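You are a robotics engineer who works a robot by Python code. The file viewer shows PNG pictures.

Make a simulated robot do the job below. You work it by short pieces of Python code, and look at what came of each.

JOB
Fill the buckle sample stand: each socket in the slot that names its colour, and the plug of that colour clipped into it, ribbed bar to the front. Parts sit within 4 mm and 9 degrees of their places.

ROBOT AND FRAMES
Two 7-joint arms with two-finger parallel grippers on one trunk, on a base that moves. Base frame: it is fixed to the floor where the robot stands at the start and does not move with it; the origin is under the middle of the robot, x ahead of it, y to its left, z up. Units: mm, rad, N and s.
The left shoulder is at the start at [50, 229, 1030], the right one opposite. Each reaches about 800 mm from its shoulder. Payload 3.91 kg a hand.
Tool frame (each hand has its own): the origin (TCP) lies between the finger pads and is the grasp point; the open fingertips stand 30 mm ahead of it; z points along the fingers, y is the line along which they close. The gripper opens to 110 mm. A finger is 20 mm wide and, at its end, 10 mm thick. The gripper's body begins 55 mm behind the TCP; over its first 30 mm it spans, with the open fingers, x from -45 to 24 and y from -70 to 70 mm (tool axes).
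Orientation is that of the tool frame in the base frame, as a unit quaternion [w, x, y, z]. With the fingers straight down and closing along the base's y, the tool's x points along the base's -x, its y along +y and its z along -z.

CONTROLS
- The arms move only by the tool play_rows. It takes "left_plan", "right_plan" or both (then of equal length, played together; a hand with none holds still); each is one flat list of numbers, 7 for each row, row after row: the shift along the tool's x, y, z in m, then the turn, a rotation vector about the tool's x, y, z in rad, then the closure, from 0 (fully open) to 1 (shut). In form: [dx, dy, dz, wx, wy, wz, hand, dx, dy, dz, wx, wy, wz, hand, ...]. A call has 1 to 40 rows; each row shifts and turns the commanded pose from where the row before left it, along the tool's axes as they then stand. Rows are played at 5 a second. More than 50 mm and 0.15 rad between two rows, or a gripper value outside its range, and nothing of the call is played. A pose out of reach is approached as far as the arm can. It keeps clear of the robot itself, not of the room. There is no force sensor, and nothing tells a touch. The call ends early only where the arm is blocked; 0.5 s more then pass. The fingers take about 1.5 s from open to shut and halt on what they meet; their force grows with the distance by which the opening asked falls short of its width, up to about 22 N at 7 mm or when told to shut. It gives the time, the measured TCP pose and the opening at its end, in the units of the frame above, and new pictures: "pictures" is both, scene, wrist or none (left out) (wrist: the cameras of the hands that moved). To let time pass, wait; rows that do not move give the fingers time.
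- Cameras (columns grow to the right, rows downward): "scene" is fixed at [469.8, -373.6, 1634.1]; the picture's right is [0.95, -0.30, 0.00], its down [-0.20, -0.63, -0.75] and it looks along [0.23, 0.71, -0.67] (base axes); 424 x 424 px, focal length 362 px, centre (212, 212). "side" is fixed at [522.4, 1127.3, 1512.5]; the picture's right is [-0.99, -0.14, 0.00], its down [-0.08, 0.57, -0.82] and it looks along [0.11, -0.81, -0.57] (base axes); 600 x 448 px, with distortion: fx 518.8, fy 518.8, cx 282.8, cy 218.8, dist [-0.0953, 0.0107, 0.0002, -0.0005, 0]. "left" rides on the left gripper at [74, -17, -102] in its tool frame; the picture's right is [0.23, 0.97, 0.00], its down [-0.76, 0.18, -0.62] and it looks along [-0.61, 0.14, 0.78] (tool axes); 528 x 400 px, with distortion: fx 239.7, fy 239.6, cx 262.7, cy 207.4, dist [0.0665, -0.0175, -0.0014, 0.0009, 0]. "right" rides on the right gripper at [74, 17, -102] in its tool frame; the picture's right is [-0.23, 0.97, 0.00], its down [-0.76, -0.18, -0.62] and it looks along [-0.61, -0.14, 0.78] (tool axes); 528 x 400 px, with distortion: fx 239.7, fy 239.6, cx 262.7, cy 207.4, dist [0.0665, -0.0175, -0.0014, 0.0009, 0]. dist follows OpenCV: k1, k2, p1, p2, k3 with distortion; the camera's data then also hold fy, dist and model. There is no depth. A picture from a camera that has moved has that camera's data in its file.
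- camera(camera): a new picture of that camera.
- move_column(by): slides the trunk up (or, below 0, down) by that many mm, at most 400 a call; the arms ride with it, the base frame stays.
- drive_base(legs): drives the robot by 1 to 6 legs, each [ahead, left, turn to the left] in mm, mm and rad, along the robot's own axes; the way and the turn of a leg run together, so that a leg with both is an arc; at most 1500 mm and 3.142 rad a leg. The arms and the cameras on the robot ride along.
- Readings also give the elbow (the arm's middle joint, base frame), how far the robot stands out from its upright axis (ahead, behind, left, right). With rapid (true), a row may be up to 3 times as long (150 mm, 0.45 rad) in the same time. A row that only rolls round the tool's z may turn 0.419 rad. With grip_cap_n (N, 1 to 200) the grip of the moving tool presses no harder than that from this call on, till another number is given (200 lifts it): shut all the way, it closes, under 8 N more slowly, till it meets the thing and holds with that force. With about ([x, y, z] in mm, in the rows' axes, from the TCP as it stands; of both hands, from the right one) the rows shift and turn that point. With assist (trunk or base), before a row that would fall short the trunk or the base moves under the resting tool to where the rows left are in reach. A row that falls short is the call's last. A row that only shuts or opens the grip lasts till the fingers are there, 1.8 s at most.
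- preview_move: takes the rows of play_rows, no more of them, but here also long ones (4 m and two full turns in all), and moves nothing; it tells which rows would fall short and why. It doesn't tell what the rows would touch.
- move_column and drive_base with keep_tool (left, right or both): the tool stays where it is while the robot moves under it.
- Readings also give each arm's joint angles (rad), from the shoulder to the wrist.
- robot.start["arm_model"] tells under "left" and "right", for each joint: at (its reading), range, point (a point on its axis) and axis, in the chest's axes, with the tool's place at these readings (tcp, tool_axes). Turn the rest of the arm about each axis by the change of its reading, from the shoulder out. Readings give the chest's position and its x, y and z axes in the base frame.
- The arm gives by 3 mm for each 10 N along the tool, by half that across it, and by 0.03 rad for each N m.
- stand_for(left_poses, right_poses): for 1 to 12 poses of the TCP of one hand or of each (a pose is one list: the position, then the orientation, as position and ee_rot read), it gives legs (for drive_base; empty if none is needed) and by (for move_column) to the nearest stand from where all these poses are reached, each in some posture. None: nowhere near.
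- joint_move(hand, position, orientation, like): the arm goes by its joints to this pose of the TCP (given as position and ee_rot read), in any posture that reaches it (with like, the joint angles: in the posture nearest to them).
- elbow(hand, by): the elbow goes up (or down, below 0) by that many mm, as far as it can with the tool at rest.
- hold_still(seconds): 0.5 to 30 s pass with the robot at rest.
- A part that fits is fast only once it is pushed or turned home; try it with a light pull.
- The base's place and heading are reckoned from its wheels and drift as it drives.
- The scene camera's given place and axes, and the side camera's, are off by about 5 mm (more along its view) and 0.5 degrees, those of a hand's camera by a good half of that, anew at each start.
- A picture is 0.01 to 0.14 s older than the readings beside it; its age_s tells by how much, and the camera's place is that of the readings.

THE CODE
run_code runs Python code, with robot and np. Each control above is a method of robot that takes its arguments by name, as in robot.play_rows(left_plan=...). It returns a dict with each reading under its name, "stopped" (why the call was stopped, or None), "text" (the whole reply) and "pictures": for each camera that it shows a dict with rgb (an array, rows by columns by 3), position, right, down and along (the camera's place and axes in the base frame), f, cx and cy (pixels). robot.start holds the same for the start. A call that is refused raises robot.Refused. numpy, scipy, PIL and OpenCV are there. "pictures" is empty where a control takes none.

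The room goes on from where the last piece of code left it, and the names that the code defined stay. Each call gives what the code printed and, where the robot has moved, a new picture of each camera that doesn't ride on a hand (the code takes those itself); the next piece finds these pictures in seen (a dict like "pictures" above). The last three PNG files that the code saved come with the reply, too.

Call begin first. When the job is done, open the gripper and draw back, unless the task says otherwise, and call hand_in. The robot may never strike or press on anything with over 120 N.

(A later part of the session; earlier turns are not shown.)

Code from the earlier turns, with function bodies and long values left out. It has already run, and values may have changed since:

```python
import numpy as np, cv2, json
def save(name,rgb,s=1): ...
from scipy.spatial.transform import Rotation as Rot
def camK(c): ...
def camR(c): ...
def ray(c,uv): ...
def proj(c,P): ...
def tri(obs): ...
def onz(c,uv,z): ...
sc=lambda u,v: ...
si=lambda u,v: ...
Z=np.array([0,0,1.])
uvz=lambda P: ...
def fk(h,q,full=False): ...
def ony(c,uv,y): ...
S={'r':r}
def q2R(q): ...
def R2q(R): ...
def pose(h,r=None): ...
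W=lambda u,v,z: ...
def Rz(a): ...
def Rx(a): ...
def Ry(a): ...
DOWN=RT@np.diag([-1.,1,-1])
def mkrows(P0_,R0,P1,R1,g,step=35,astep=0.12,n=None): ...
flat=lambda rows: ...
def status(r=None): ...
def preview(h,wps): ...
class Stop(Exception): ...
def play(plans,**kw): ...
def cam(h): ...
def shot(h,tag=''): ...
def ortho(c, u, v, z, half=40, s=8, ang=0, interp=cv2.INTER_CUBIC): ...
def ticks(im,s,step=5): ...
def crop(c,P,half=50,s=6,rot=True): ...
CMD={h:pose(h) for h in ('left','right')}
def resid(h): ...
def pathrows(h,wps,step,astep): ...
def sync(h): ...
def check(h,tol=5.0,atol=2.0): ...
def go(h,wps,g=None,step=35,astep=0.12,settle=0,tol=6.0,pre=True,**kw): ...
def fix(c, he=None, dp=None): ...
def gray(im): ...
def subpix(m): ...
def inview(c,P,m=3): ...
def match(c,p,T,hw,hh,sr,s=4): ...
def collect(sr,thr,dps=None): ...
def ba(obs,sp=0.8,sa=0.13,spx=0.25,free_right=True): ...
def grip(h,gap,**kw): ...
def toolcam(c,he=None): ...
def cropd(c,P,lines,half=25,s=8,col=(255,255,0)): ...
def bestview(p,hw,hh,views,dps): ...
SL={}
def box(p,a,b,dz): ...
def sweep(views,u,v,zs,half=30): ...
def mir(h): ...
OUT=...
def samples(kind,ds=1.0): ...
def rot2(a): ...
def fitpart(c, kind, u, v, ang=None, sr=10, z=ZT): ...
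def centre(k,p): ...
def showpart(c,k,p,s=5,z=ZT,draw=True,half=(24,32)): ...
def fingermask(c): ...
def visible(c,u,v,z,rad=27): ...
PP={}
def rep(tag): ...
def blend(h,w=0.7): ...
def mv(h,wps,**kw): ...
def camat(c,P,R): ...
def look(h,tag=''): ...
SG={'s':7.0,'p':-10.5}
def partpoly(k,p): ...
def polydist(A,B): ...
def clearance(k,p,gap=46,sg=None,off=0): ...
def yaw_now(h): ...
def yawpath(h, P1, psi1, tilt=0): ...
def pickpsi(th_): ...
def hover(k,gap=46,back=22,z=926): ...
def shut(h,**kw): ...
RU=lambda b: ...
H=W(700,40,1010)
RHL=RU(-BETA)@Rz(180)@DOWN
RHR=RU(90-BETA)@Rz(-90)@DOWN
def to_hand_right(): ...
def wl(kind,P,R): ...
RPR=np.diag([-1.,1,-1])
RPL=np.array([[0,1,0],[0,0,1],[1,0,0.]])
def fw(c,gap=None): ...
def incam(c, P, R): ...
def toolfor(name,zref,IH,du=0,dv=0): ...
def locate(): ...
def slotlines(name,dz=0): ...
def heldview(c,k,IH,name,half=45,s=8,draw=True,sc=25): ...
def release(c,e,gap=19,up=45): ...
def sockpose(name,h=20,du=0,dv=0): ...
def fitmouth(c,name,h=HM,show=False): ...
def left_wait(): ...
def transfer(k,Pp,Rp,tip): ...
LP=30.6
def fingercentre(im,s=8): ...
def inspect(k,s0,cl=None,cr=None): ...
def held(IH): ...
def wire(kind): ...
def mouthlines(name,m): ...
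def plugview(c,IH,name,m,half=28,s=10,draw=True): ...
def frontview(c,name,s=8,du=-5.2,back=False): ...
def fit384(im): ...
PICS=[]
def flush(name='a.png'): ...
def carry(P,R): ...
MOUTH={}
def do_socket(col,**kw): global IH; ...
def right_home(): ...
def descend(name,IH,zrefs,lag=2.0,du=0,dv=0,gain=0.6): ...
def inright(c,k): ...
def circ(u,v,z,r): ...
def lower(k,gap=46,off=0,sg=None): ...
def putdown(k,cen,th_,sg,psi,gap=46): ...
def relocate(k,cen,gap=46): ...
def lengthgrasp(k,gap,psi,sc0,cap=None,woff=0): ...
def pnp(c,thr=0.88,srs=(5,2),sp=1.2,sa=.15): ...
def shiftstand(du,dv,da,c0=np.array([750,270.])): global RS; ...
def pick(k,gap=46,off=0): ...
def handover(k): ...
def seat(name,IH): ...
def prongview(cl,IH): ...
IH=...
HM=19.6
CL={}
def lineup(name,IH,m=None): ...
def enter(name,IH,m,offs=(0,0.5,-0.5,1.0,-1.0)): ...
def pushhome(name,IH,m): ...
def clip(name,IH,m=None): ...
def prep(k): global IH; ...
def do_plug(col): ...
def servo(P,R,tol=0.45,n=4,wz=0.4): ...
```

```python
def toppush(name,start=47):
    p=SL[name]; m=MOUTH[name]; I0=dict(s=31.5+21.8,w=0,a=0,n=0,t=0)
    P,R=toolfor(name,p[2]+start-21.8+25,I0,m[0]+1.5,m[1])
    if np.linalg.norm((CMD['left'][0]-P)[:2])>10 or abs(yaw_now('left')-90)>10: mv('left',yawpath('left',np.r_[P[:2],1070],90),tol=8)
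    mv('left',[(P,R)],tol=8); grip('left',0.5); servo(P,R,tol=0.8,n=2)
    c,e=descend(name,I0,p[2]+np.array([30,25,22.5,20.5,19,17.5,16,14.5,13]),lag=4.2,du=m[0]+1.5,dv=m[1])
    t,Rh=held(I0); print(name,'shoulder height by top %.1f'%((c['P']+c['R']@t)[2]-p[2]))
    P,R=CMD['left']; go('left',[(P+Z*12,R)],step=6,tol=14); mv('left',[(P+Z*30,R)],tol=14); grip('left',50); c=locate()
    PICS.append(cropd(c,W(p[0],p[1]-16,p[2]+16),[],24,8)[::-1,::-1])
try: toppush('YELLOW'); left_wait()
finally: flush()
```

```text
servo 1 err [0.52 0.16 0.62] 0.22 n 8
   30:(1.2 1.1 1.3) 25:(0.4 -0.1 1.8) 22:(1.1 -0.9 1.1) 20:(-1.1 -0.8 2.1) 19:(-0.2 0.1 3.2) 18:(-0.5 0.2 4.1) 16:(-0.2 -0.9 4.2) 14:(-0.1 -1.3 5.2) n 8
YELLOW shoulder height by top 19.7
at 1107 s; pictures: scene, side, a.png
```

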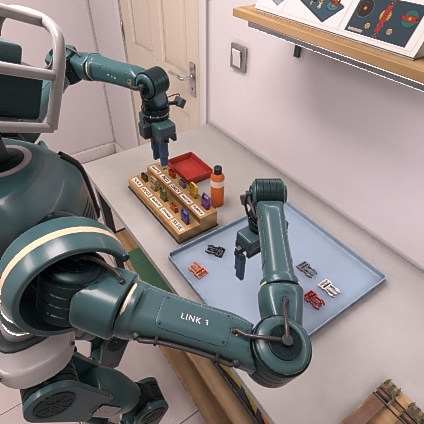

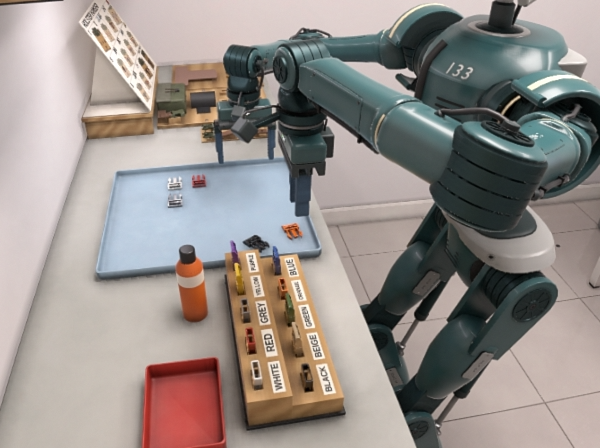

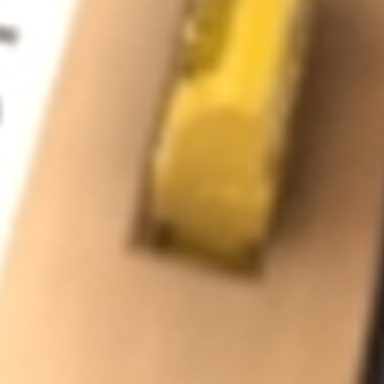

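```python
def pushhome(name,IH,m):
    zr0=SL[name][2]+HM+LP
    c,e=descend(name,IH,zr0-np.array([11,16,21,25,28.5,31,33,34.5,36,37.5]),lag=4.2,du=m[0],dv=m[1])
    t,Rh=held(IH); h=(c['P']+c['R']@t)[2]-SL[name][2]; print(name,'shoulder height %.1f'%h); CL[name]=c
    PICS.append(plugview(c,IH,name,m,draw=False))
    if h>25: raise Stop('stuck')
    release(c,e,gap=20,up=50)
    if h>20.2 or IH['over']>0.6: toppush(name)
try:
    do_plug('red'); flush('a.png'); do_plug('grey')
finally: flush('b.png')
```

```text
p_red fit [ 847.54 -208.11  269.95] was [ 849.86 -206.14  270.05] 8.0 clear (10.4, 'p_white')
  second look [-0.07  0.45] 7.0
gap 32.2 z 896.5
in right [8.12 0.26 0.09]
left gap 8.2
left gap after 5.9
p_red in hand: s 26.5 w -0.90 ang 1.25 score 5.8 | finger c 0.80 hw 9.90 end 29.3
prong edges [ 3.25 -4.35  2.95 -3.85] d 0.75 over 2.8
mouth [-0.41  0.45 -0.03] 1.86 earlier [-0.22  0.27 -0.52]
  servo 1 err [1.33 0.81 0.28] 0.38 n 8
  servo 6 err [-0.09  0.51  0.34] 0.29 n 6
   49:(0.3 -0.1 0.5) 47:(-1.0 -0.4 0.4) 45:(0.3 -0.3 -0.4) 43:(0.3 -0.3 -0.1) n 5
   39:(0.2 -0.4 0.7) 34:(0.8 0.4 0.9) 29:(0.6 -0.8 5.3) n 7
RED shoulder height 34.5
Traceback (most recent call last):
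  File "code62", line 11, in <module>
    do_plug('red'); flush('a.png'); do_plug('grey')
    ~~~~~~~^^^^^^^
  File "code59", line 3, in do_plug
    prep('p_'+col); clip(col.upper(),IH); left_wait(); right_home()
                    ~~~~^^^^^^^^^^^^^^^^
  File "code58", line 30, in clip
    m=lineup(name,IH,m); o=enter(name,IH,m); pushhome(name,IH,m)
                                             ~~~~~~~~^^^^^^^^^^^
  File "code62", line 7, in pushhome
    if h>25: raise Stop('stuck')
             ^^^^^^^^^^^^^^^^^^^
Stop: stuck
at 1141 s; pictures: scene, side, b.png
```

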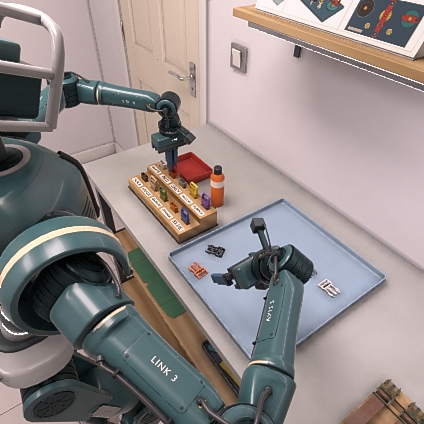

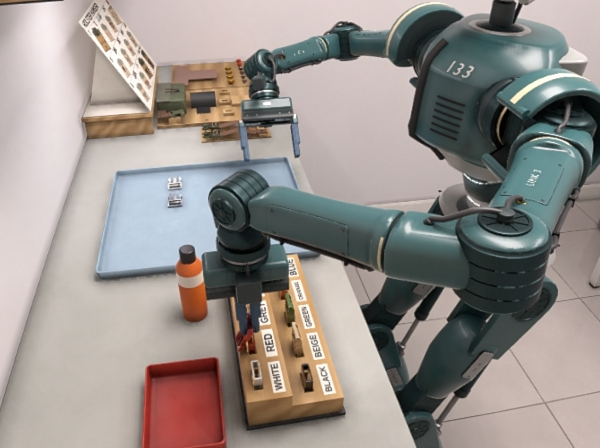

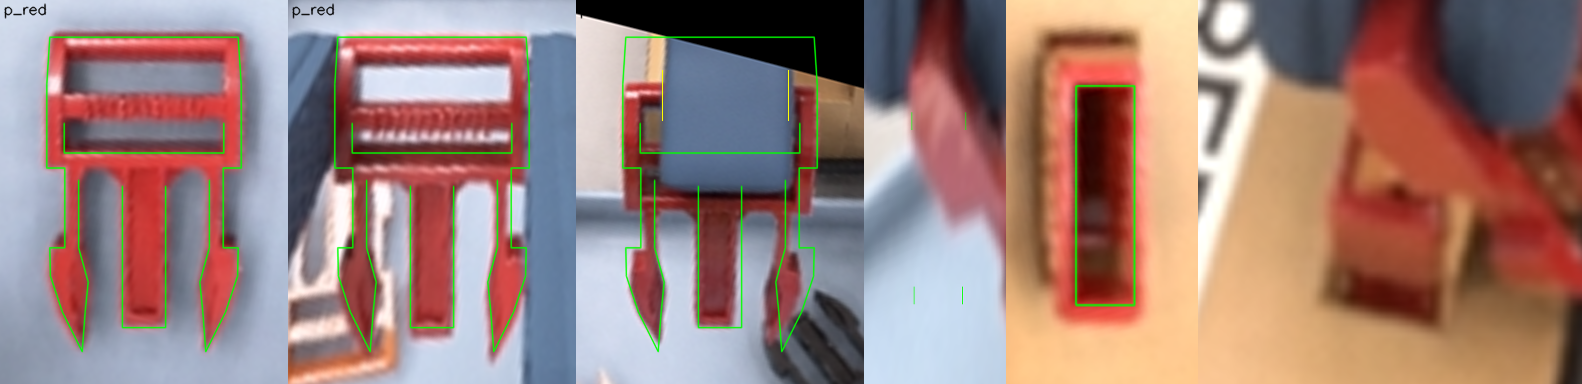

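```python
c0=locate(); P,R=CMD['left']
go('left',[(P+Z*7,R)],step=4,tol=14,settle=1); c1=shot('left'); print(S['r']['left_finger_gap'])
go('left',[(P+Z*22,R)],step=5,tol=14,settle=1); c2=locate(); CMD['left']=(c2['P'],c2['R']); print(S['r']['left_finger_gap'],c2['dp'],c0['dp'])
save('a.png',np.hstack([c['rgb'][70:220,170:320][::-1,::-1] for c in (c0,c1,c2)]),3.5)
s_=robot.camera(camera='side')['pictures']['side']['rgb']; save('b.png',s_[290:400,210:310],6)
```

```text
5.9
5.9 [ 0.32  0.35 -0.66  0.02  0.01  0.08] [-0.95 -0.3  -0.76 -0.07  0.09  0.1 ]
at 1143 s; pictures: scene, side, a.png, b.png
```

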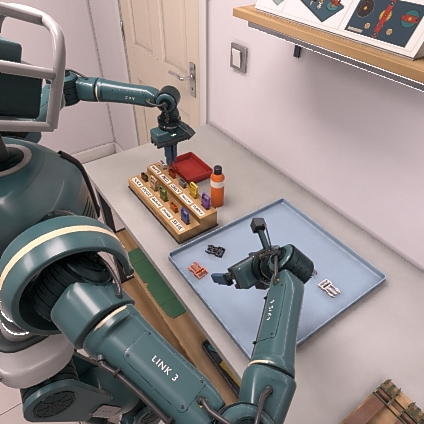

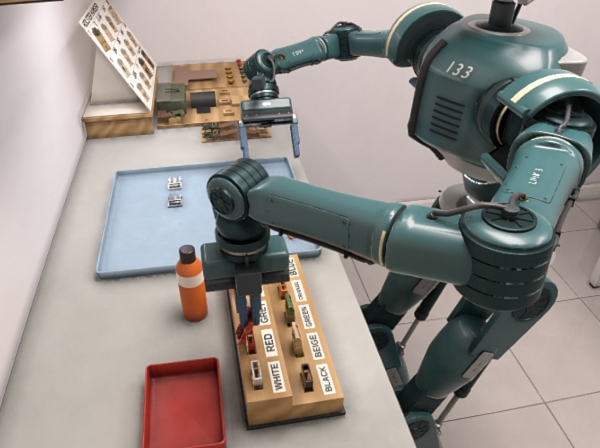

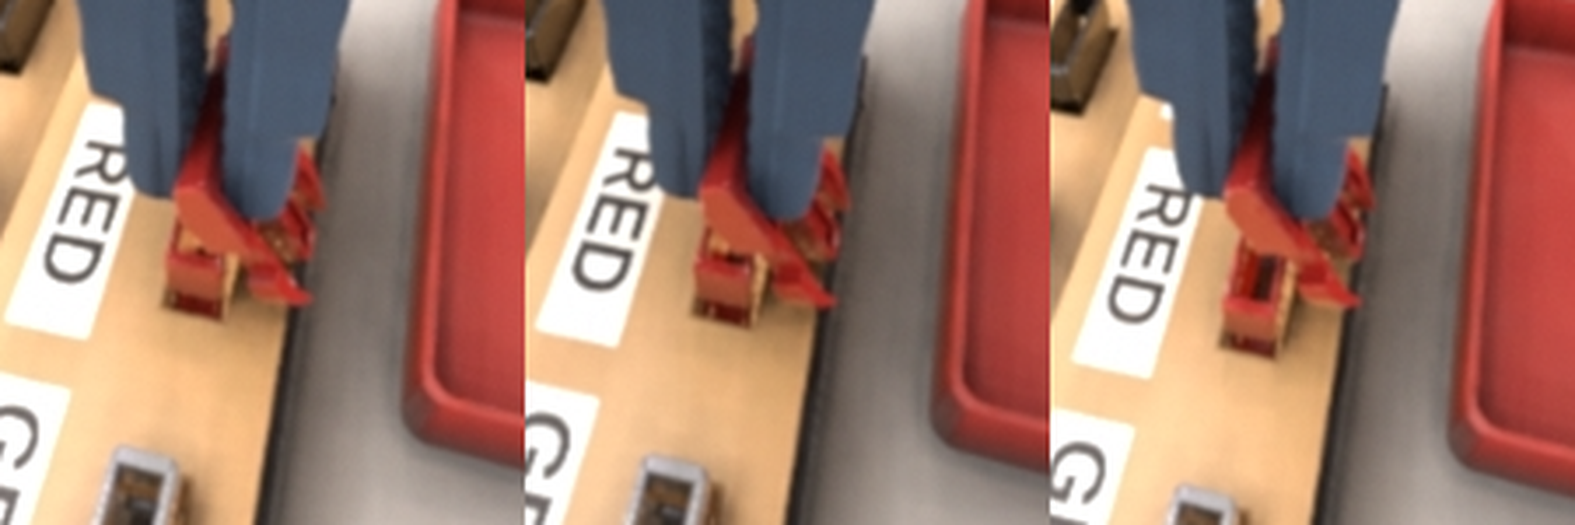

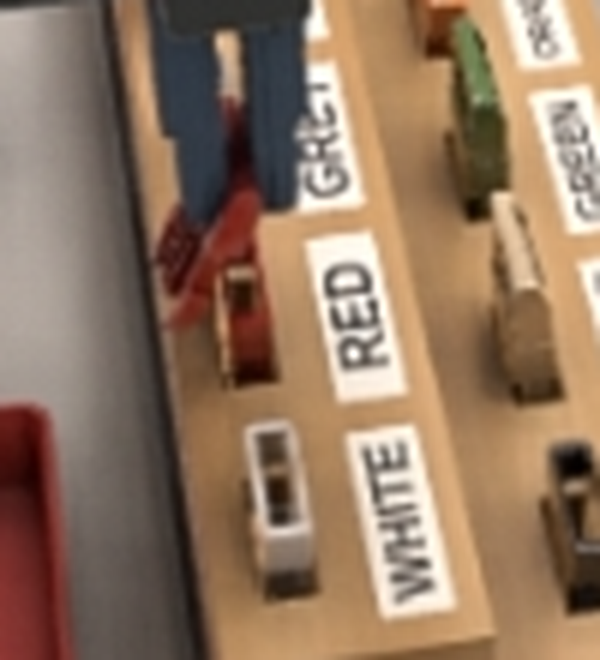

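```python
P,R=CMD['left']; mv('left',[(np.r_[P[:2],1075],R)],step=15,tol=8)
mv('left',[(W(720,250,1085),Rz(135)@DOWN),(W(700,140,1085),RU(-20)@Rz(170)@DOWN),(H-RHL[:,2]*40,RHL)],step=25,astep=0.1,tol=8,settle=2)
cl=look('left'); print(S['r']['left_finger_gap'])
cv_=incam(cl,cl['P'],cl['R']@np.array([[0,0,1],[0,-1,0],[1,0,0.]]))
save('a.png',np.hstack([ticks(ortho(cv_,40,10,15.2,(25,30),10,ang=180),10),ticks(ortho(cv_,40,10,11,(25,30),10,ang=180),10)]))
```

```text
5.9
at 1149 s; pictures: scene, side, a.png
```

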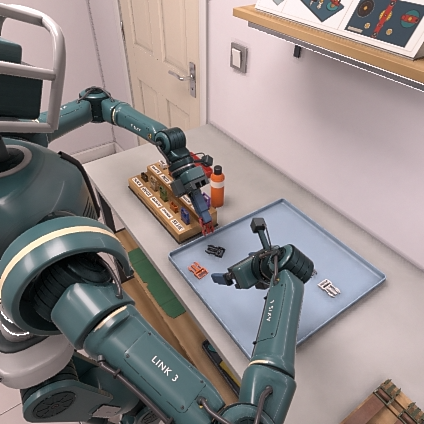

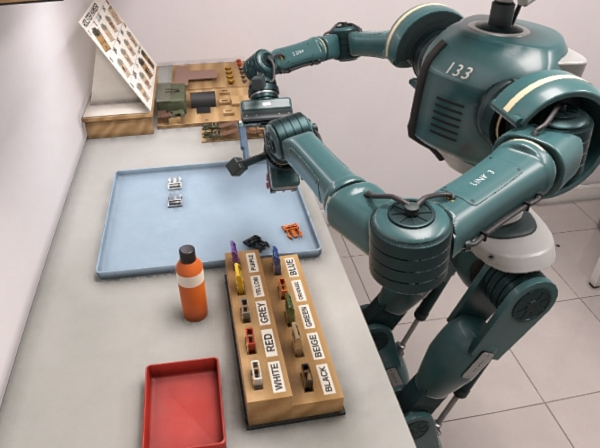

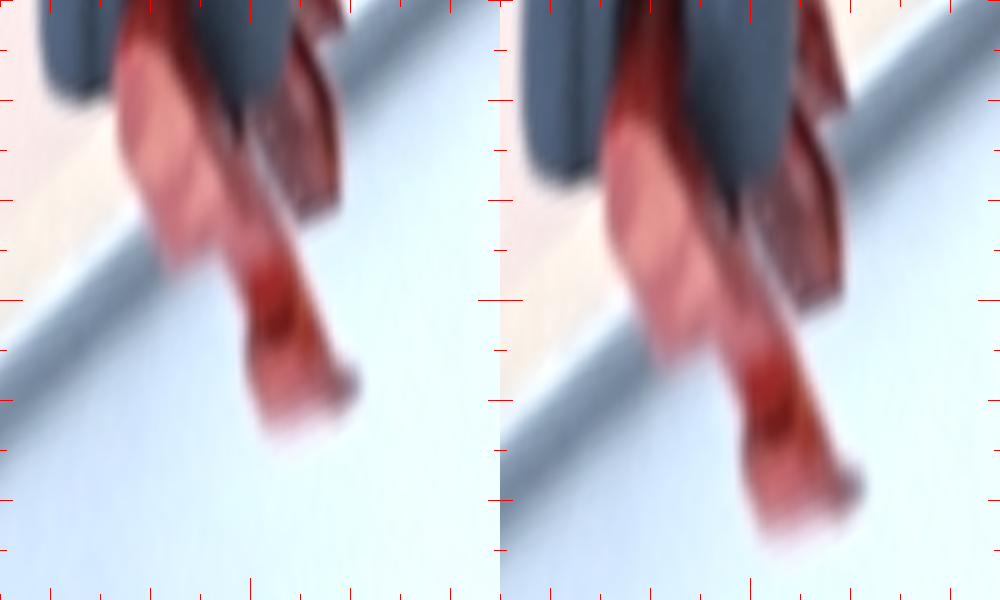

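```python
RL2=RHL@RPL@Ry(-24)@RPL.T; fc=RPL@np.array([22.6,-0.9,-3.2])
PL=H-RL2@fc
mv('right',[(H-RHR[:,2]*(26.5+50),RHR)],g=1-52/110,tol=8)
mv('left',[(PL,RL2)],step=15,astep=0.08,settle=2,tol=8); cl=look('left')
Pc=cl['P']+cl['R']@fc
mv('right',[(Pc-RHR[:,2]*(26+22),RHR)],step=12,settle=1); look('right')
mv('right',[(Pc-RHR[:,2]*25.5,RHR)],step=8,settle=1); cr=look('right'); cl=look('left')
Rp=cr['R']@RPR; Pp=cr['P']+cr['R']@np.array([-10.5,0,25.5])
save('a.png',np.hstack([cropd(cl,Pp,wl('p',Pp,Rp),45,7)[::-1,::-1],cropd(cr,Pp,[np.c_[np.array(L),np.full(len(L),3.5)]@Rp.T+Pp for L in OUT['p']],45,7)[::-1,::-1]]))
```

```text
at 1154 s; pictures: scene, side, a.png
```

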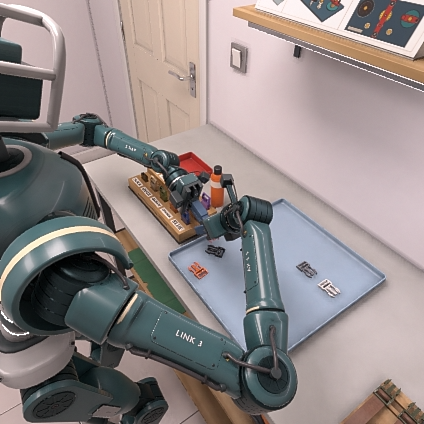

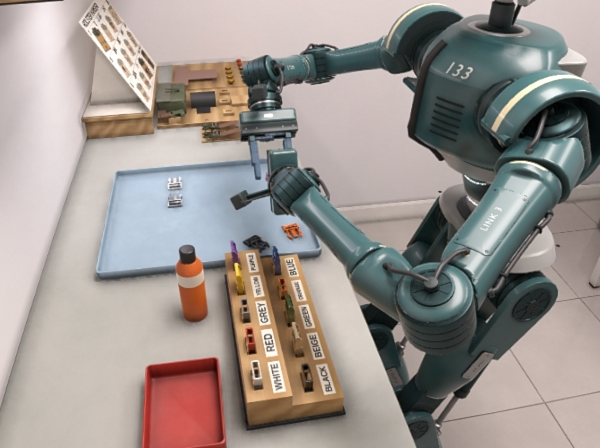

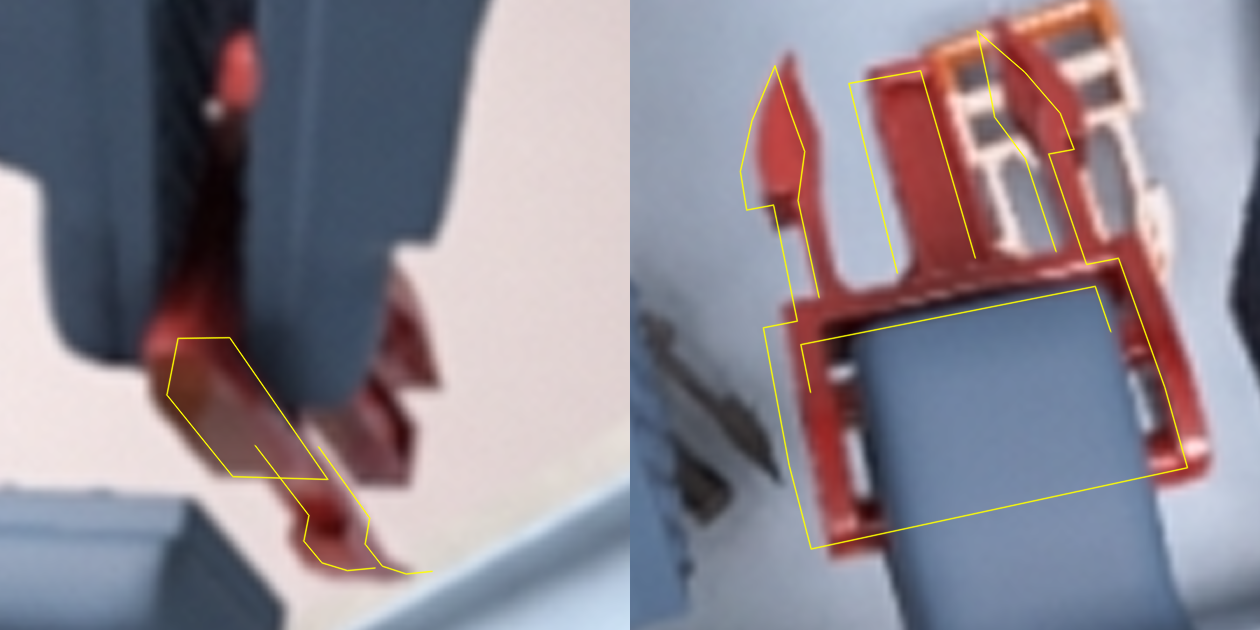

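```python
go('right',[(CMD['right'][0]-RHR[:,1]*1.5-RHR[:,0]*0.5,RHR)],settle=1)
g=shut('right'); print('right gap',g)
assert 31<g<34.5
grip('left',28); S['r']=robot.hold_still(seconds=0.5); blend('left'); blend('right')
mv('left',[(CMD['left'][0]-RL2[:,2]*45,RL2)],step=10); cl=look('left'); cr=look('right'); q,im=inright(cr,'p_red'); print(q,S['r']['right_finger_gap']); PICS.append(im)
PICS.append(cropd(cl,cr['P']+cr['R']@[-10,0,26],[],45,5)[::-1,::-1])
mv('left',[(CMD['left'][0]-RL2[:,2]*40+Z*20,RL2),(W(700,230,1105),RU(-20)@Rz(180)@DOWN),(W(700,260,1110),Rz(180)@DOWN)],tol=8)
mv('right',[(W(740,-110,1000),Rz(-90)@DOWN)],tol=8)
ZG=896.0
try: putdown('p_red',(770,-140),270,SG['p'],-90)
finally: ZG=895.0; flush()
```

```text
right gap 32.0
[12.13 -0.38  0.93] 32.3
  dest clear (87.5, 'p_grey') 104.70028073451645
  now p_red [ 770.7  -135.9   270.14] 7.2
at 1168 s; pictures: scene, side, a.png
```

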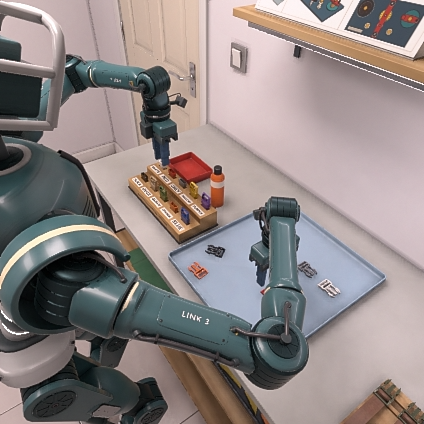

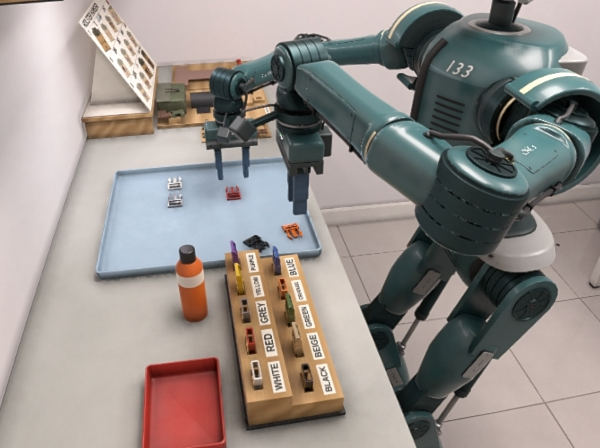

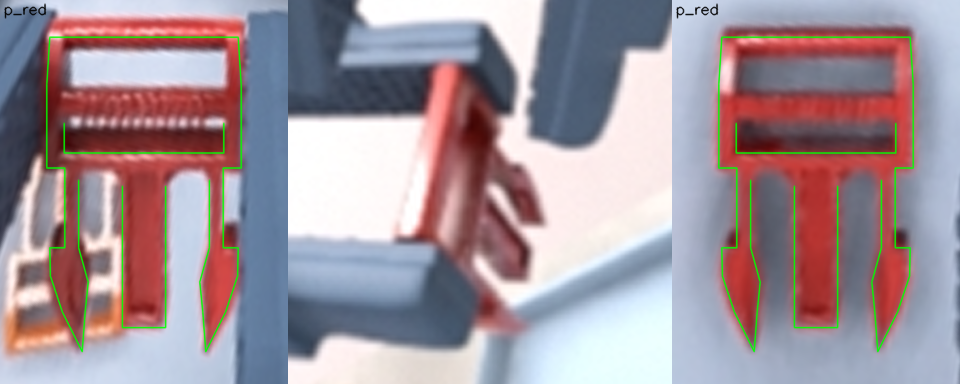

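```python
def handover(k):
    to_hand_right()
    cr=look('right'); q,im=inright(cr,k); PICS.append(im)
    s0=float(np.clip(q[0]+0.8,11.3,12.5)); print('in right',q)
    if abs(q[0]-10.5)>3.5: raise Stop('odd right hold')
    inR=np.array([-s0,0,26.2]); top=-22
    Pp=cr['P']+cr['R']@inR; Rp=cr['R']@RPR; Pp=Pp+Rp@[2,0,0]
    mv('left',[(Pp+Rp@[-30+top-60,0,0],RHL),(Pp+Rp@[-30+top-10,0,0],RHL)],g=1-30/110,settle=1,tol=8); cl=look('left')
    tip=0.2
    transfer(k,Pp,Rp,tip)
    IH=inspect(k,30-tip-2); PICS.append(IH['img']); IH['over']=IH['se']-IH['s']
    IH['s']=IH['s']+3.8-0.6*np.clip(IH['se']-28.3,-2.5,2.5); IH['n']=-0.35; IH['t']=0.7
    globals()['IH']=IH
    if abs(IH['w'])>3.5 or abs(IH['a'])>4 or not 7.6<S['r']['left_finger_gap']<9.2: raise Stop('odd hold')
    del PP[k]; return IH
def pushhome(name,IH,m):
    zr0=SL[name][2]+HM+LP; ov=IH['over']
    zs=np.array([11,16,21,25,28.5,31,33,34.5,36,37.5]) if ov<0.6 else np.array([11,16,21,24,29.5-ov])
    c,e=descend(name,IH,zr0-zs,lag=4.2,du=m[0],dv=m[1])
    t,Rh=held(IH); h=(c['P']+c['R']@t)[2]-SL[name][2]; print(name,'shoulder height %.1f'%h); CL[name]=c; MOUTH[name]=m
    PICS.append(plugview(c,IH,name,m,draw=False))
    if h>28.5: raise Stop('stuck')
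    release(c,e,gap=20,up=35)
    if h>20.2 or ov>=0.6: toppush(name)
def toppush(name,start=47):
    p=SL[name]; m=MOUTH[name]; I0=dict(s=31.5+21.8,w=0,a=0,n=0,t=0)
    P,R=toolfor(name,p[2]+40,I0,m[0]+1.5,m[1])
    if np.linalg.norm((CMD['left'][0]-P)[:2])>10 or abs(yaw_now('left')-90)>10: mv('left',yawpath('left',np.r_[P[:2],1040],90),tol=8)
    mv('left',[(P,R)],tol=8); grip('left',0.5); servo(P,R,tol=0.8,n=2)
    c,e=descend(name,I0,p[2]+np.array([30,26,23,20.5,18.5,17,15.5,14,12.8]),lag=5.3,du=m[0]+1.5,dv=m[1],gain=0.4)
    t,Rh=held(I0); print(name,'shoulder height by top %.1f'%((c['P']+c['R']@t)[2]-p[2]))
    P,R=CMD['left']; go('left',[(P+Z*14,R)],step=6,tol=14); grip('left',50); c=locate()
    PICS.append(cropd(c,W(p[0],p[1]-16,p[2]+16),[],24,8)[::-1,::-1]); mv('left',[(P+Z*35,R)],tol=14)
try: prep('p_red')
finally: flush()
```

```text
p_red fit [ 770.33 -134.87  270.01] was [ 770.7  -135.9   270.14] 8.2 clear (87.2, 'p_grey')
  second look [-0.37  0.77] 6.8
gap 32.2 z 894.4
in right [11.45 -0.09  0.23]
left gap 8.4
left gap after 8.3
p_red in hand: s 27.1 w -1.23 ang -0.19 score 8.4 | finger c 0.40 hw 9.90 end 29.3
prong edges [ 4.15 -5.45  2.15 -3.95] d 0.30 over 2.2
at 1186 s; pictures: scene, side, a.png
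```

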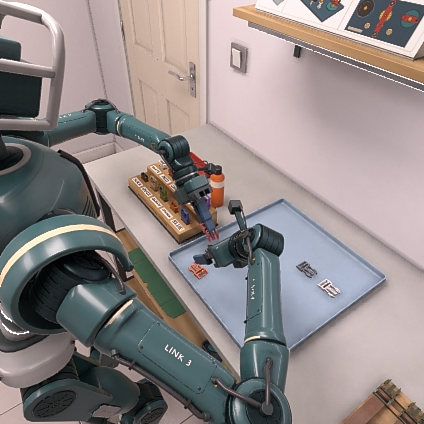

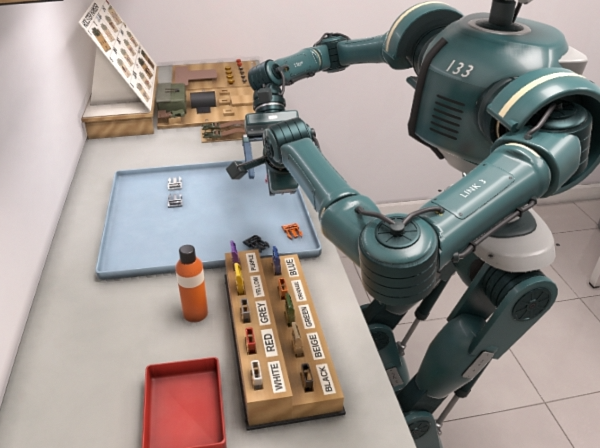

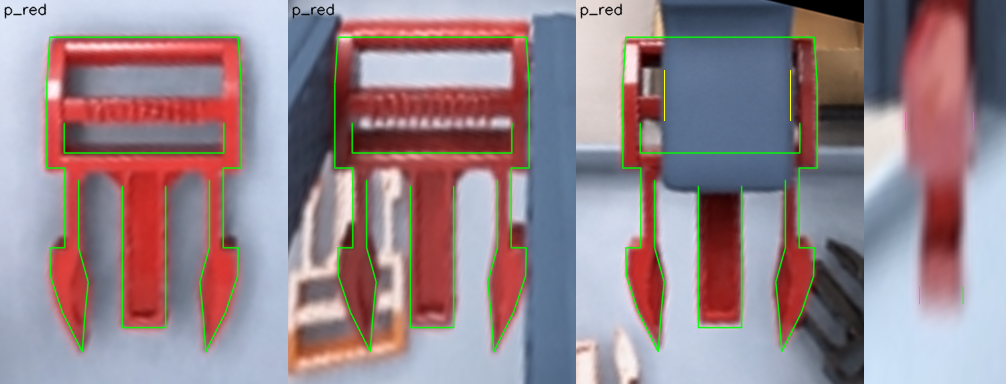

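```python
try:
    clip('RED',IH); left_wait(); right_home(); flush('a.png'); prep('p_grey')
finally: flush('b.png')
```

```text
mouth [-0.5   0.29 -0.42] 1.92 earlier [-0.22  0.27 -0.52]
  servo 1 err [-0.51  0.59  0.57] 0.2 n 8
  servo 6 err [ 0.3  -0.16  0.39] 0.34 n 6
   49:(0.5 -1.2 -0.6) 47:(0.0 0.1 -0.6) 45:(-0.5 -0.6 -0.9) 43:(-0.3 -0.4 0.7) n 5
   39:(-0.2 -0.3 1.4) 34:(-0.2 -0.0 2.8) 29:(0.4 0.3 0.9) 26:(-0.3 0.3 0.6) 23:(-0.2 0.3 1.0) n 4
RED shoulder height 23.9
  servo 0 err [ 0.46  0.59 -0.91] 0.25 n 8
   30:(-0.5 -0.3 -0.7) 26:(-0.9 0.8 -0.2) 23:(-0.1 0.2 1.4) 20:(0.5 0.1 1.6) 18:(0.6 0.1 1.2) 17:(0.6 0.3 2.7) 16:(1.0 0.2 4.2) 14:(1.2 0.4 5.5) n 8
RED shoulder height by top 19.5
p_grey fit [ 906.6  -130.04  269.74] was [ 907.3  -127.13  270.01] 6.7 clear (52.1, 'p_white')
  second look [-1.56 -0.03] 6.3
gap 32.1 z 895.5
in right [ 10.04   0.28 359.82]
left gap 8.4
left gap after 8.3
p_grey in hand: s 27.5 w -0.14 ang -0.41 score 7.2 | finger c -0.05 hw 10.10 end 28.9
prong edges [ 4.25 -4.85  2.25 -4.35] d 0.15 over 1.4
at 1239 s; pictures: scene, side, a.png, b.png
```

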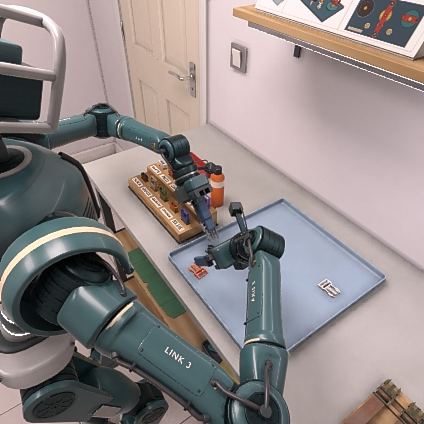

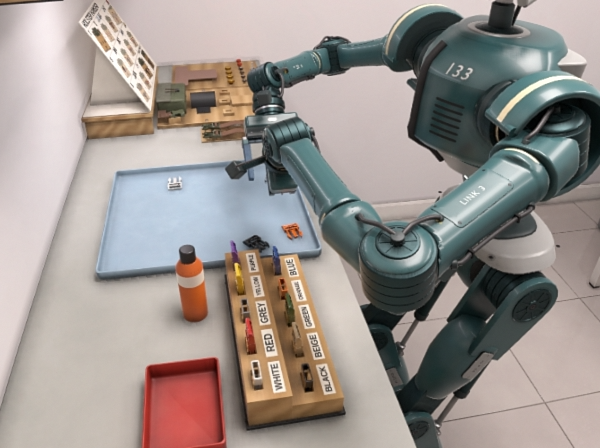

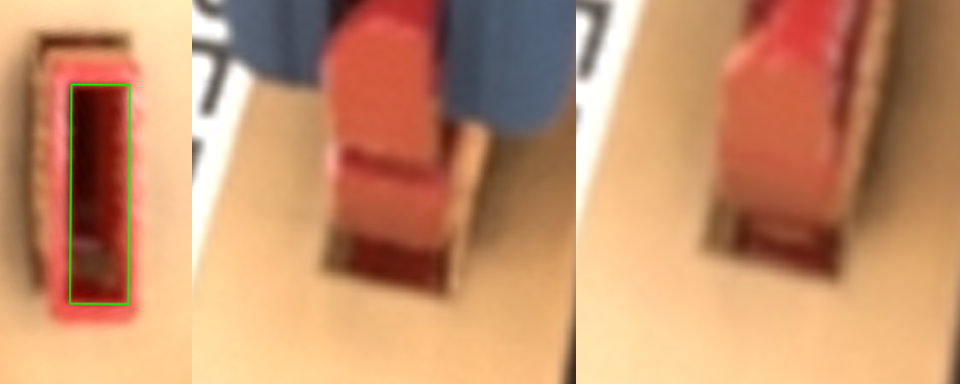

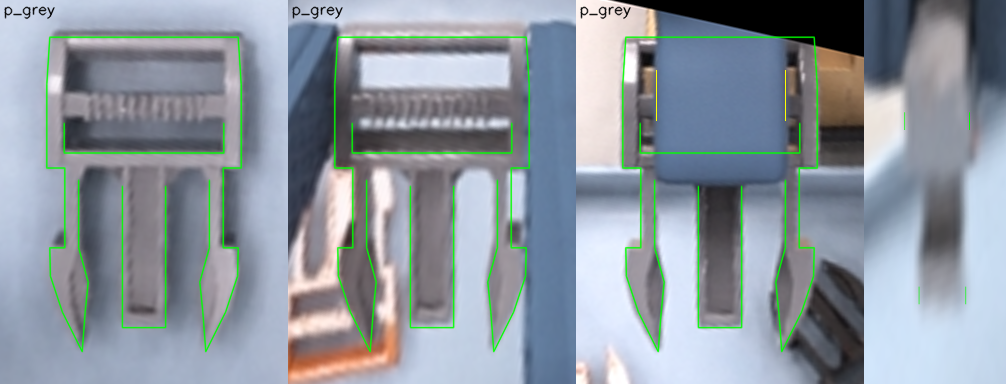

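```python
try:
    clip('GREY',IH); left_wait(); right_home(); flush('a.png'); prep('p_white')
finally: flush('b.png')
```

```text
mouth [-0.4   0.12 -0.03] 1.97 earlier [-0.23 -0.28 -0.  ]
  servo 0 err [ 0.27 -0.94 -0.06] 0.25 n 9
  servo 3 err [-0.23 -0.08 -0.03] 0.25 n 8
   49:(-0.3 -0.1 -0.6) 47:(0.5 0.7 -0.1) 45:(-0.3 1.5 -0.3) 43:(-0.0 0.1 0.2) n 7
   39:(0.9 -0.2 0.4) 34:(0.3 0.0 0.6) 29:(-0.6 0.1 0.0) 26:(-0.6 0.1 0.9) 22:(0.9 -0.4 0.7) n 5
GREY shoulder height 22.8
  servo 1 err [-0.06  0.37  0.82] 0.25 n 10
   30:(0.2 1.3 0.3) 26:(0.1 1.7 -0.2) 23:(0.4 0.3 0.9) 20:(0.3 0.2 2.6) 18:(-0.1 -0.2 2.9) 17:(-0.5 -1.0 2.8) 16:(0.5 -0.8 4.1) 14:(0.2 -0.8 5.6) n 7
GREY shoulder height by top 19.6
p_white fit [ 906.8  -206.35  269.62] was [ 907.89 -203.56  270.36] 10.0 clear (255.6, 'p_black')
  second look [-0.04 -0.06] 9.6
gap 32.3 z 895.4
in right [11.96 -0.23  0.15]
left gap 8.4
left gap after 8.5
p_white in hand: s 26.6 w 1.52 ang -0.67 score 6.6 | finger c 0.15 hw 10.10 end 29.3
prong edges [ 3.85 -5.35  0.55 -3.85] d -0.45 over 2.7
Traceback (most recent call last):
  File "code69", line 3, in <module>
    clip('GREY',IH); left_wait(); right_home(); flush('a.png'); prep('p_white')
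                                                                ~~~~^^^^^^^^^^^
  File "code58", line 35, in prep
    if abs(d)>1.0 or abs(o[2]-o[3]-6.65)>0.9: raise Stop('prong odd')
                                              ^^^^^^^^^^^^^^^^^^^^^^^
Stop: prong odd
at 1289 s; pictures: scene, side, a.png, b.png
```

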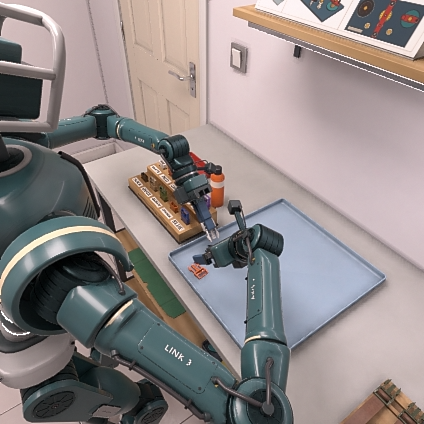

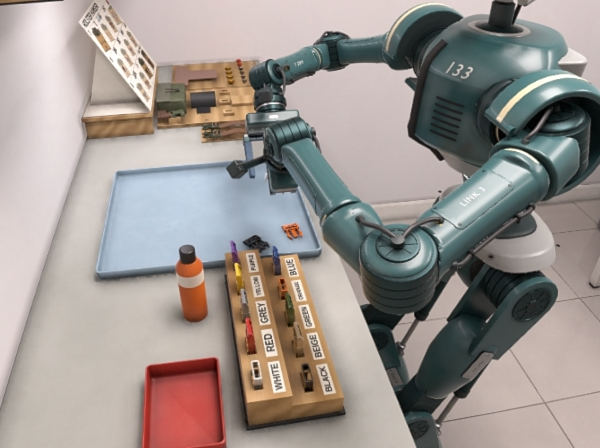

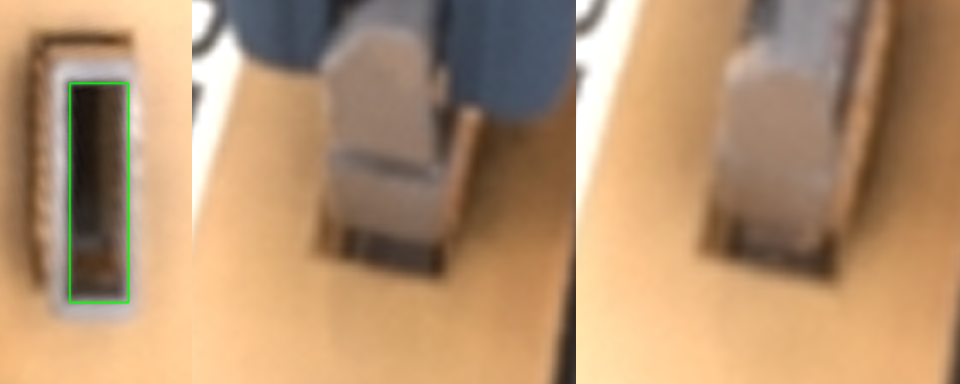

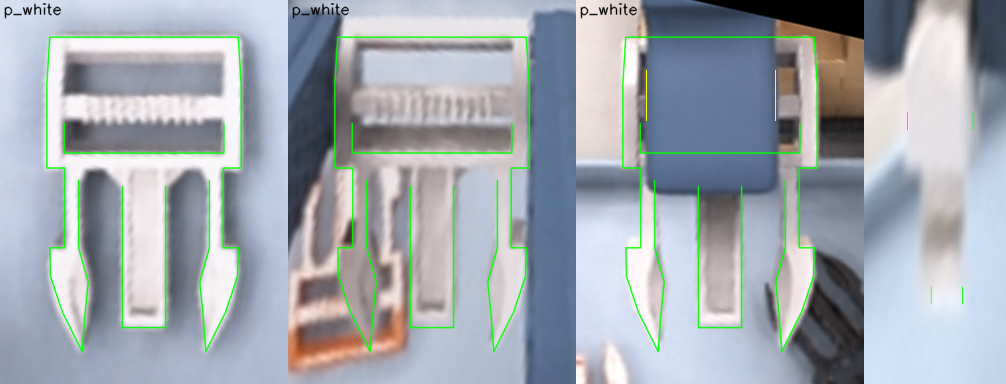

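```python
IH['n']+=0.35
try:
    clip('WHITE',IH); left_wait(); right_home(); flush('a.png')
    mv('right',yawpath('right',W(680,20,950),-180),g=0.0,settle=4,tol=8); c=look('right')
    PP['p_orange'],sc_=fitpart(c,'p',662,32,sr=13); print(PP['p_orange'],sc_); PICS.append(showpart(c,'p_orange',PP['p_orange'],6))
    PICS.append(ticks(ortho(c,690,45,875,(85,85),3),3,10)); print(clearance('p_orange',PP['p_orange']),PP['p_black'])
finally: flush('b.png')
```

```text
mouth [-0.39  0.12  0.04] 1.34 earlier [-0.12  0.11  0.25]
  servo 0 err [0.64 0.14 1.66] 0.14 n 7
  servo 2 err [-0.25 -0.21  0.56] 0.33 n 6
   49:(0.8 0.1 -0.2) 47:(-0.6 0.1 0.7) 45:(0.2 -0.6 -0.9) 43:(-0.5 -0.0 0.3) n 5
   39:(-0.5 -0.1 0.4) 34:(-0.2 -0.3 2.8) 29:(-0.3 -0.1 0.8) 26:(-0.2 0.5 1.3) 23:(1.0 0.4 1.2) n 4
WHITE shoulder height 24.6
  servo 1 err [ 0.9   0.82 -0.68] 0.38 n 8
   30:(-0.8 0.4 0.4) 26:(-0.4 -0.0 0.3) 23:(-0.1 -0.4 1.8) 20:(0.2 -0.5 3.1) 18:(0.4 -0.4 2.9) 17:(-0.2 -0.3 2.7) 16:(-0.1 -0.4 4.2) 14:(0.2 -0.6 5.6) n 7
WHITE shoulder height by top 19.6
[663.76  32.04  97.78] 7.678172580050253
(41.5, 'p_black') [748.13  63.37 122.51]
at 1325 s; pictures: scene, side, a.png, b.png
```

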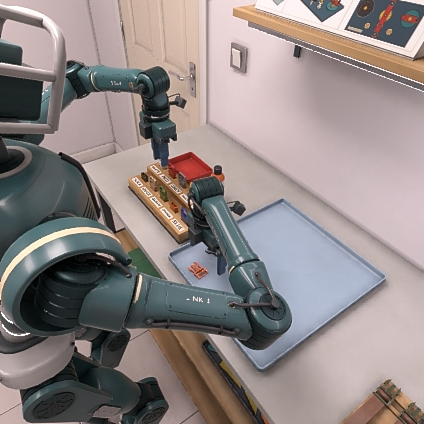

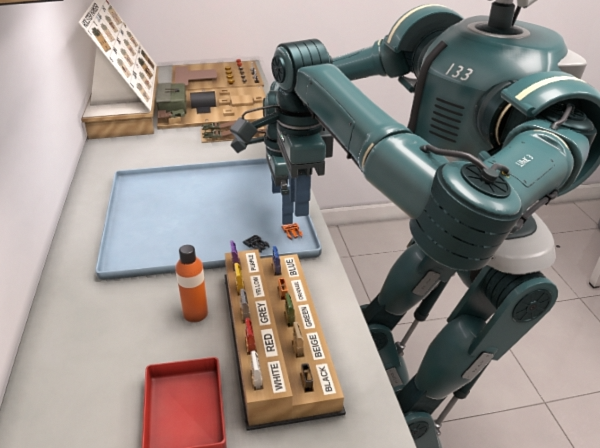

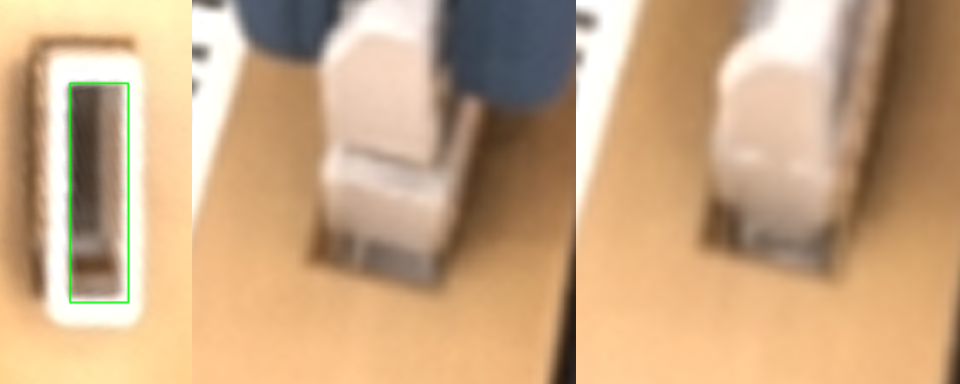

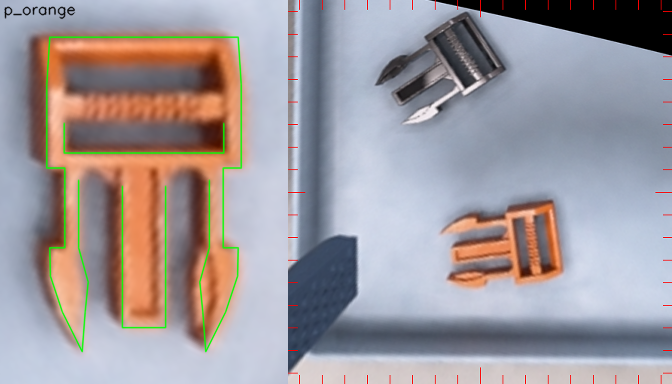

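```python
def prep(k,gap=46):
    global IH
    pick(k,gap); IH=handover(k); o,im=prongview(IH['cl'],IH); PICS.append(im); d=((o[2]-2.15)+(o[3]+4.55))/2
    print('prong edges',o,'d %.2f'%d,'over %.1f'%IH['over'])
    if abs(d)>1.0 or abs(o[2]-o[3]-6.65)>0.9: raise Stop('prong odd')
    IH['n']+=d*1.2
try: prep('p_orange',43)
finally: flush('b.png')
```

```text
p_orange fit [663.3   29.96  98.43] was [663.76  32.04  97.78] 7.8 clear (44.2, 'p_black')
  second look [-0.85  0.43] 7.6
gap 32.3 z 894.1
in right [11.44 -0.08  0.44]
left gap 8.4
left gap after 8.3
p_orange in hand: s 28.9 w -0.24 ang 0.20 score 8.4 | finger c -0.35 hw 10.00 end 30.1
prong edges [ 4.15 -4.95  2.35 -3.85] d 0.45 over 1.1
at 1349 s; pictures: scene, side, b.png
```

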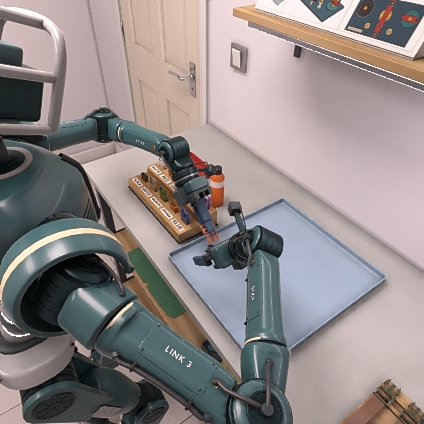

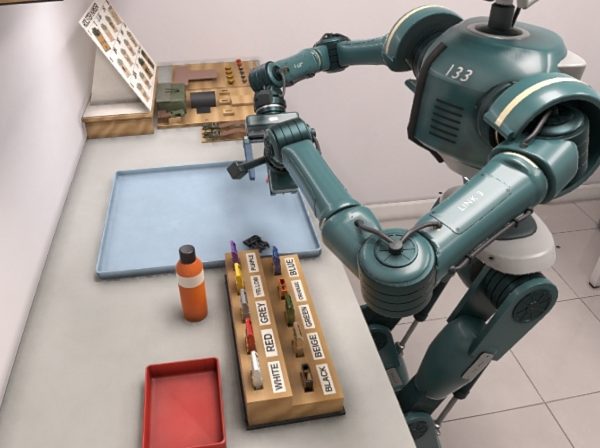

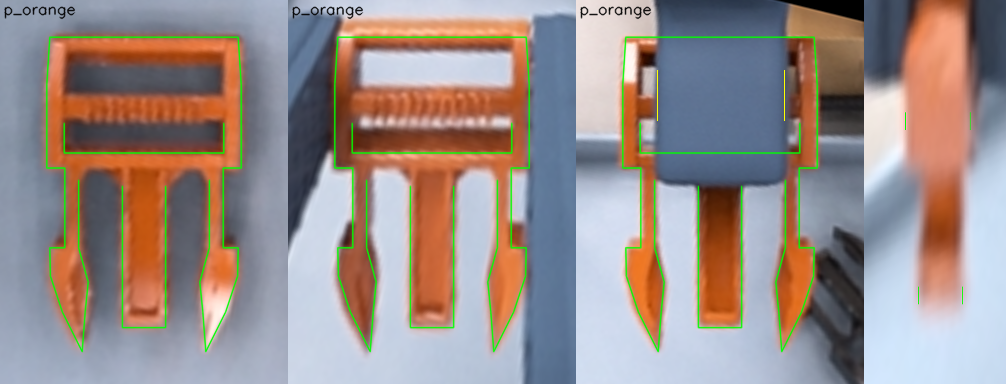

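```python
try:
    clip('ORANGE',IH); left_wait(); mv('left',[(W(700,300,1110),Rz(180)@DOWN)]); right_home(); flush('a.png')
    PP['p_black']=np.array([746.5,60.5,122.5]); prep('p_black')
finally: flush('b.png')
```

```text
mouth [-0.57  0.95 -0.02] 1.94 earlier [-0.5   0.77  0.34]
  servo 0 err [ 0.1  -1.06  0.32] 0.32 n 7
  servo 1 err [ 0.   -0.27 -0.03] 0.4 n 7
   49:(-0.1 -0.3 0.3) 47:(-0.3 1.0 0.2) 45:(0.1 -0.3 1.0) 43:(-0.8 0.1 0.4) n 7
   39:(-0.7 0.1 1.4) 34:(0.7 -0.2 2.9) 29:(0.1 -0.2 2.4) 26:(0.1 -0.2 2.3) 22:(-0.1 -0.1 2.3) n 6
ORANGE shoulder height 24.1
  servo 1 err [-0.11  0.01 -0.24] 0.33 n 8
   30:(0.4 -0.4 0.5) 26:(-0.2 0.3 0.2) 23:(0.9 -0.4 1.9) 20:(-0.2 -0.2 1.5) 18:(-0.1 -0.3 1.3) 17:(-0.2 0.1 2.7) 16:(0.8 0.0 4.0) 14:(0.6 -0.1 5.5) n 8
ORANGE shoulder height by top 19.5
p_black fit [746.48  59.88 123.29] was [746.5  60.5 122.5] 5.9 clear (99, '')
  second look [-0.47  0.56] 7.9
gap 32.2 z 894.9
in right [9.59 0.01 0.61]
left gap 8.5
left gap after 8.2
p_black in hand: s 27.4 w -0.38 ang -0.22 score 9.6 | finger c 0.35 hw 10.10 end 29.9
prong edges [ 4.15 -4.15  2.15 -3.85] d 0.35 over 2.6
at 1404 s; pictures: scene, side, a.png, b.png
```

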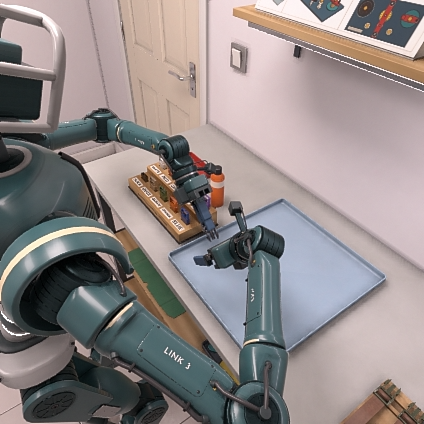

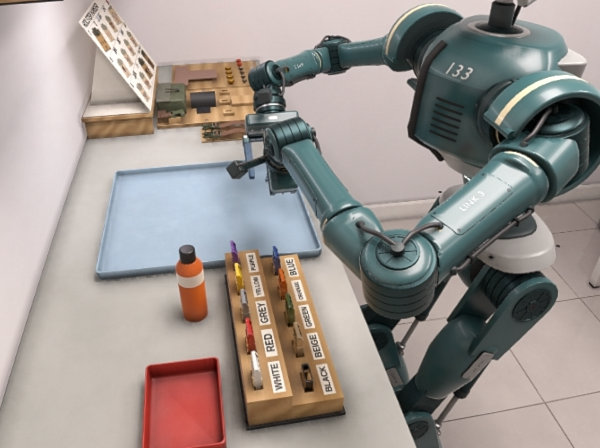

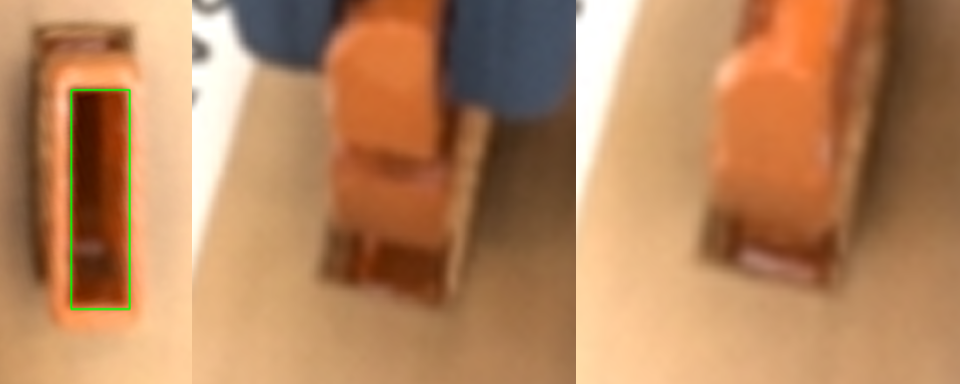

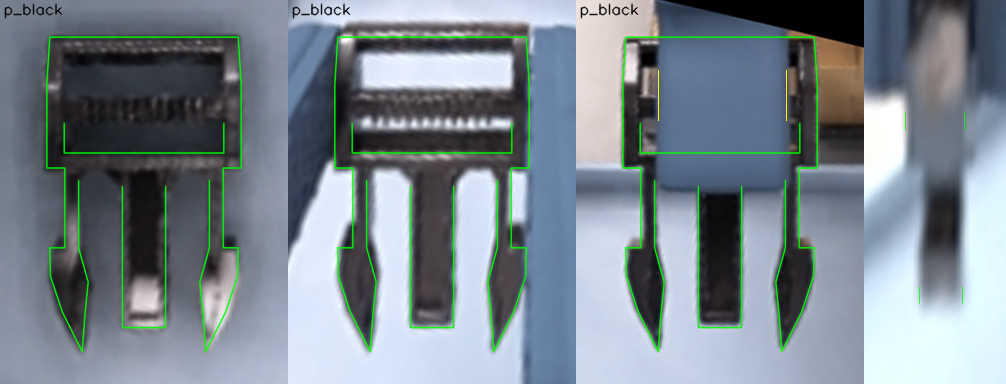

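```python
try:
    m=lineup('BLACK',IH); c=locate(); PICS.append(plugview(c,IH,'BLACK',m,half=34,s=8)); PICS.append(plugview(c,IH,'BLACK',m,half=34,s=8,draw=False))
finally: flush('a.png')
```

```text
mouth [-0.73 -0.22 -0.  ] 2.27 earlier [-0.57 -0.61  0.02]
  servo 1 err [-0.6   0.35  0.07] 0.21 n 6
at 1411 s; pictures: scene, side, a.png
```

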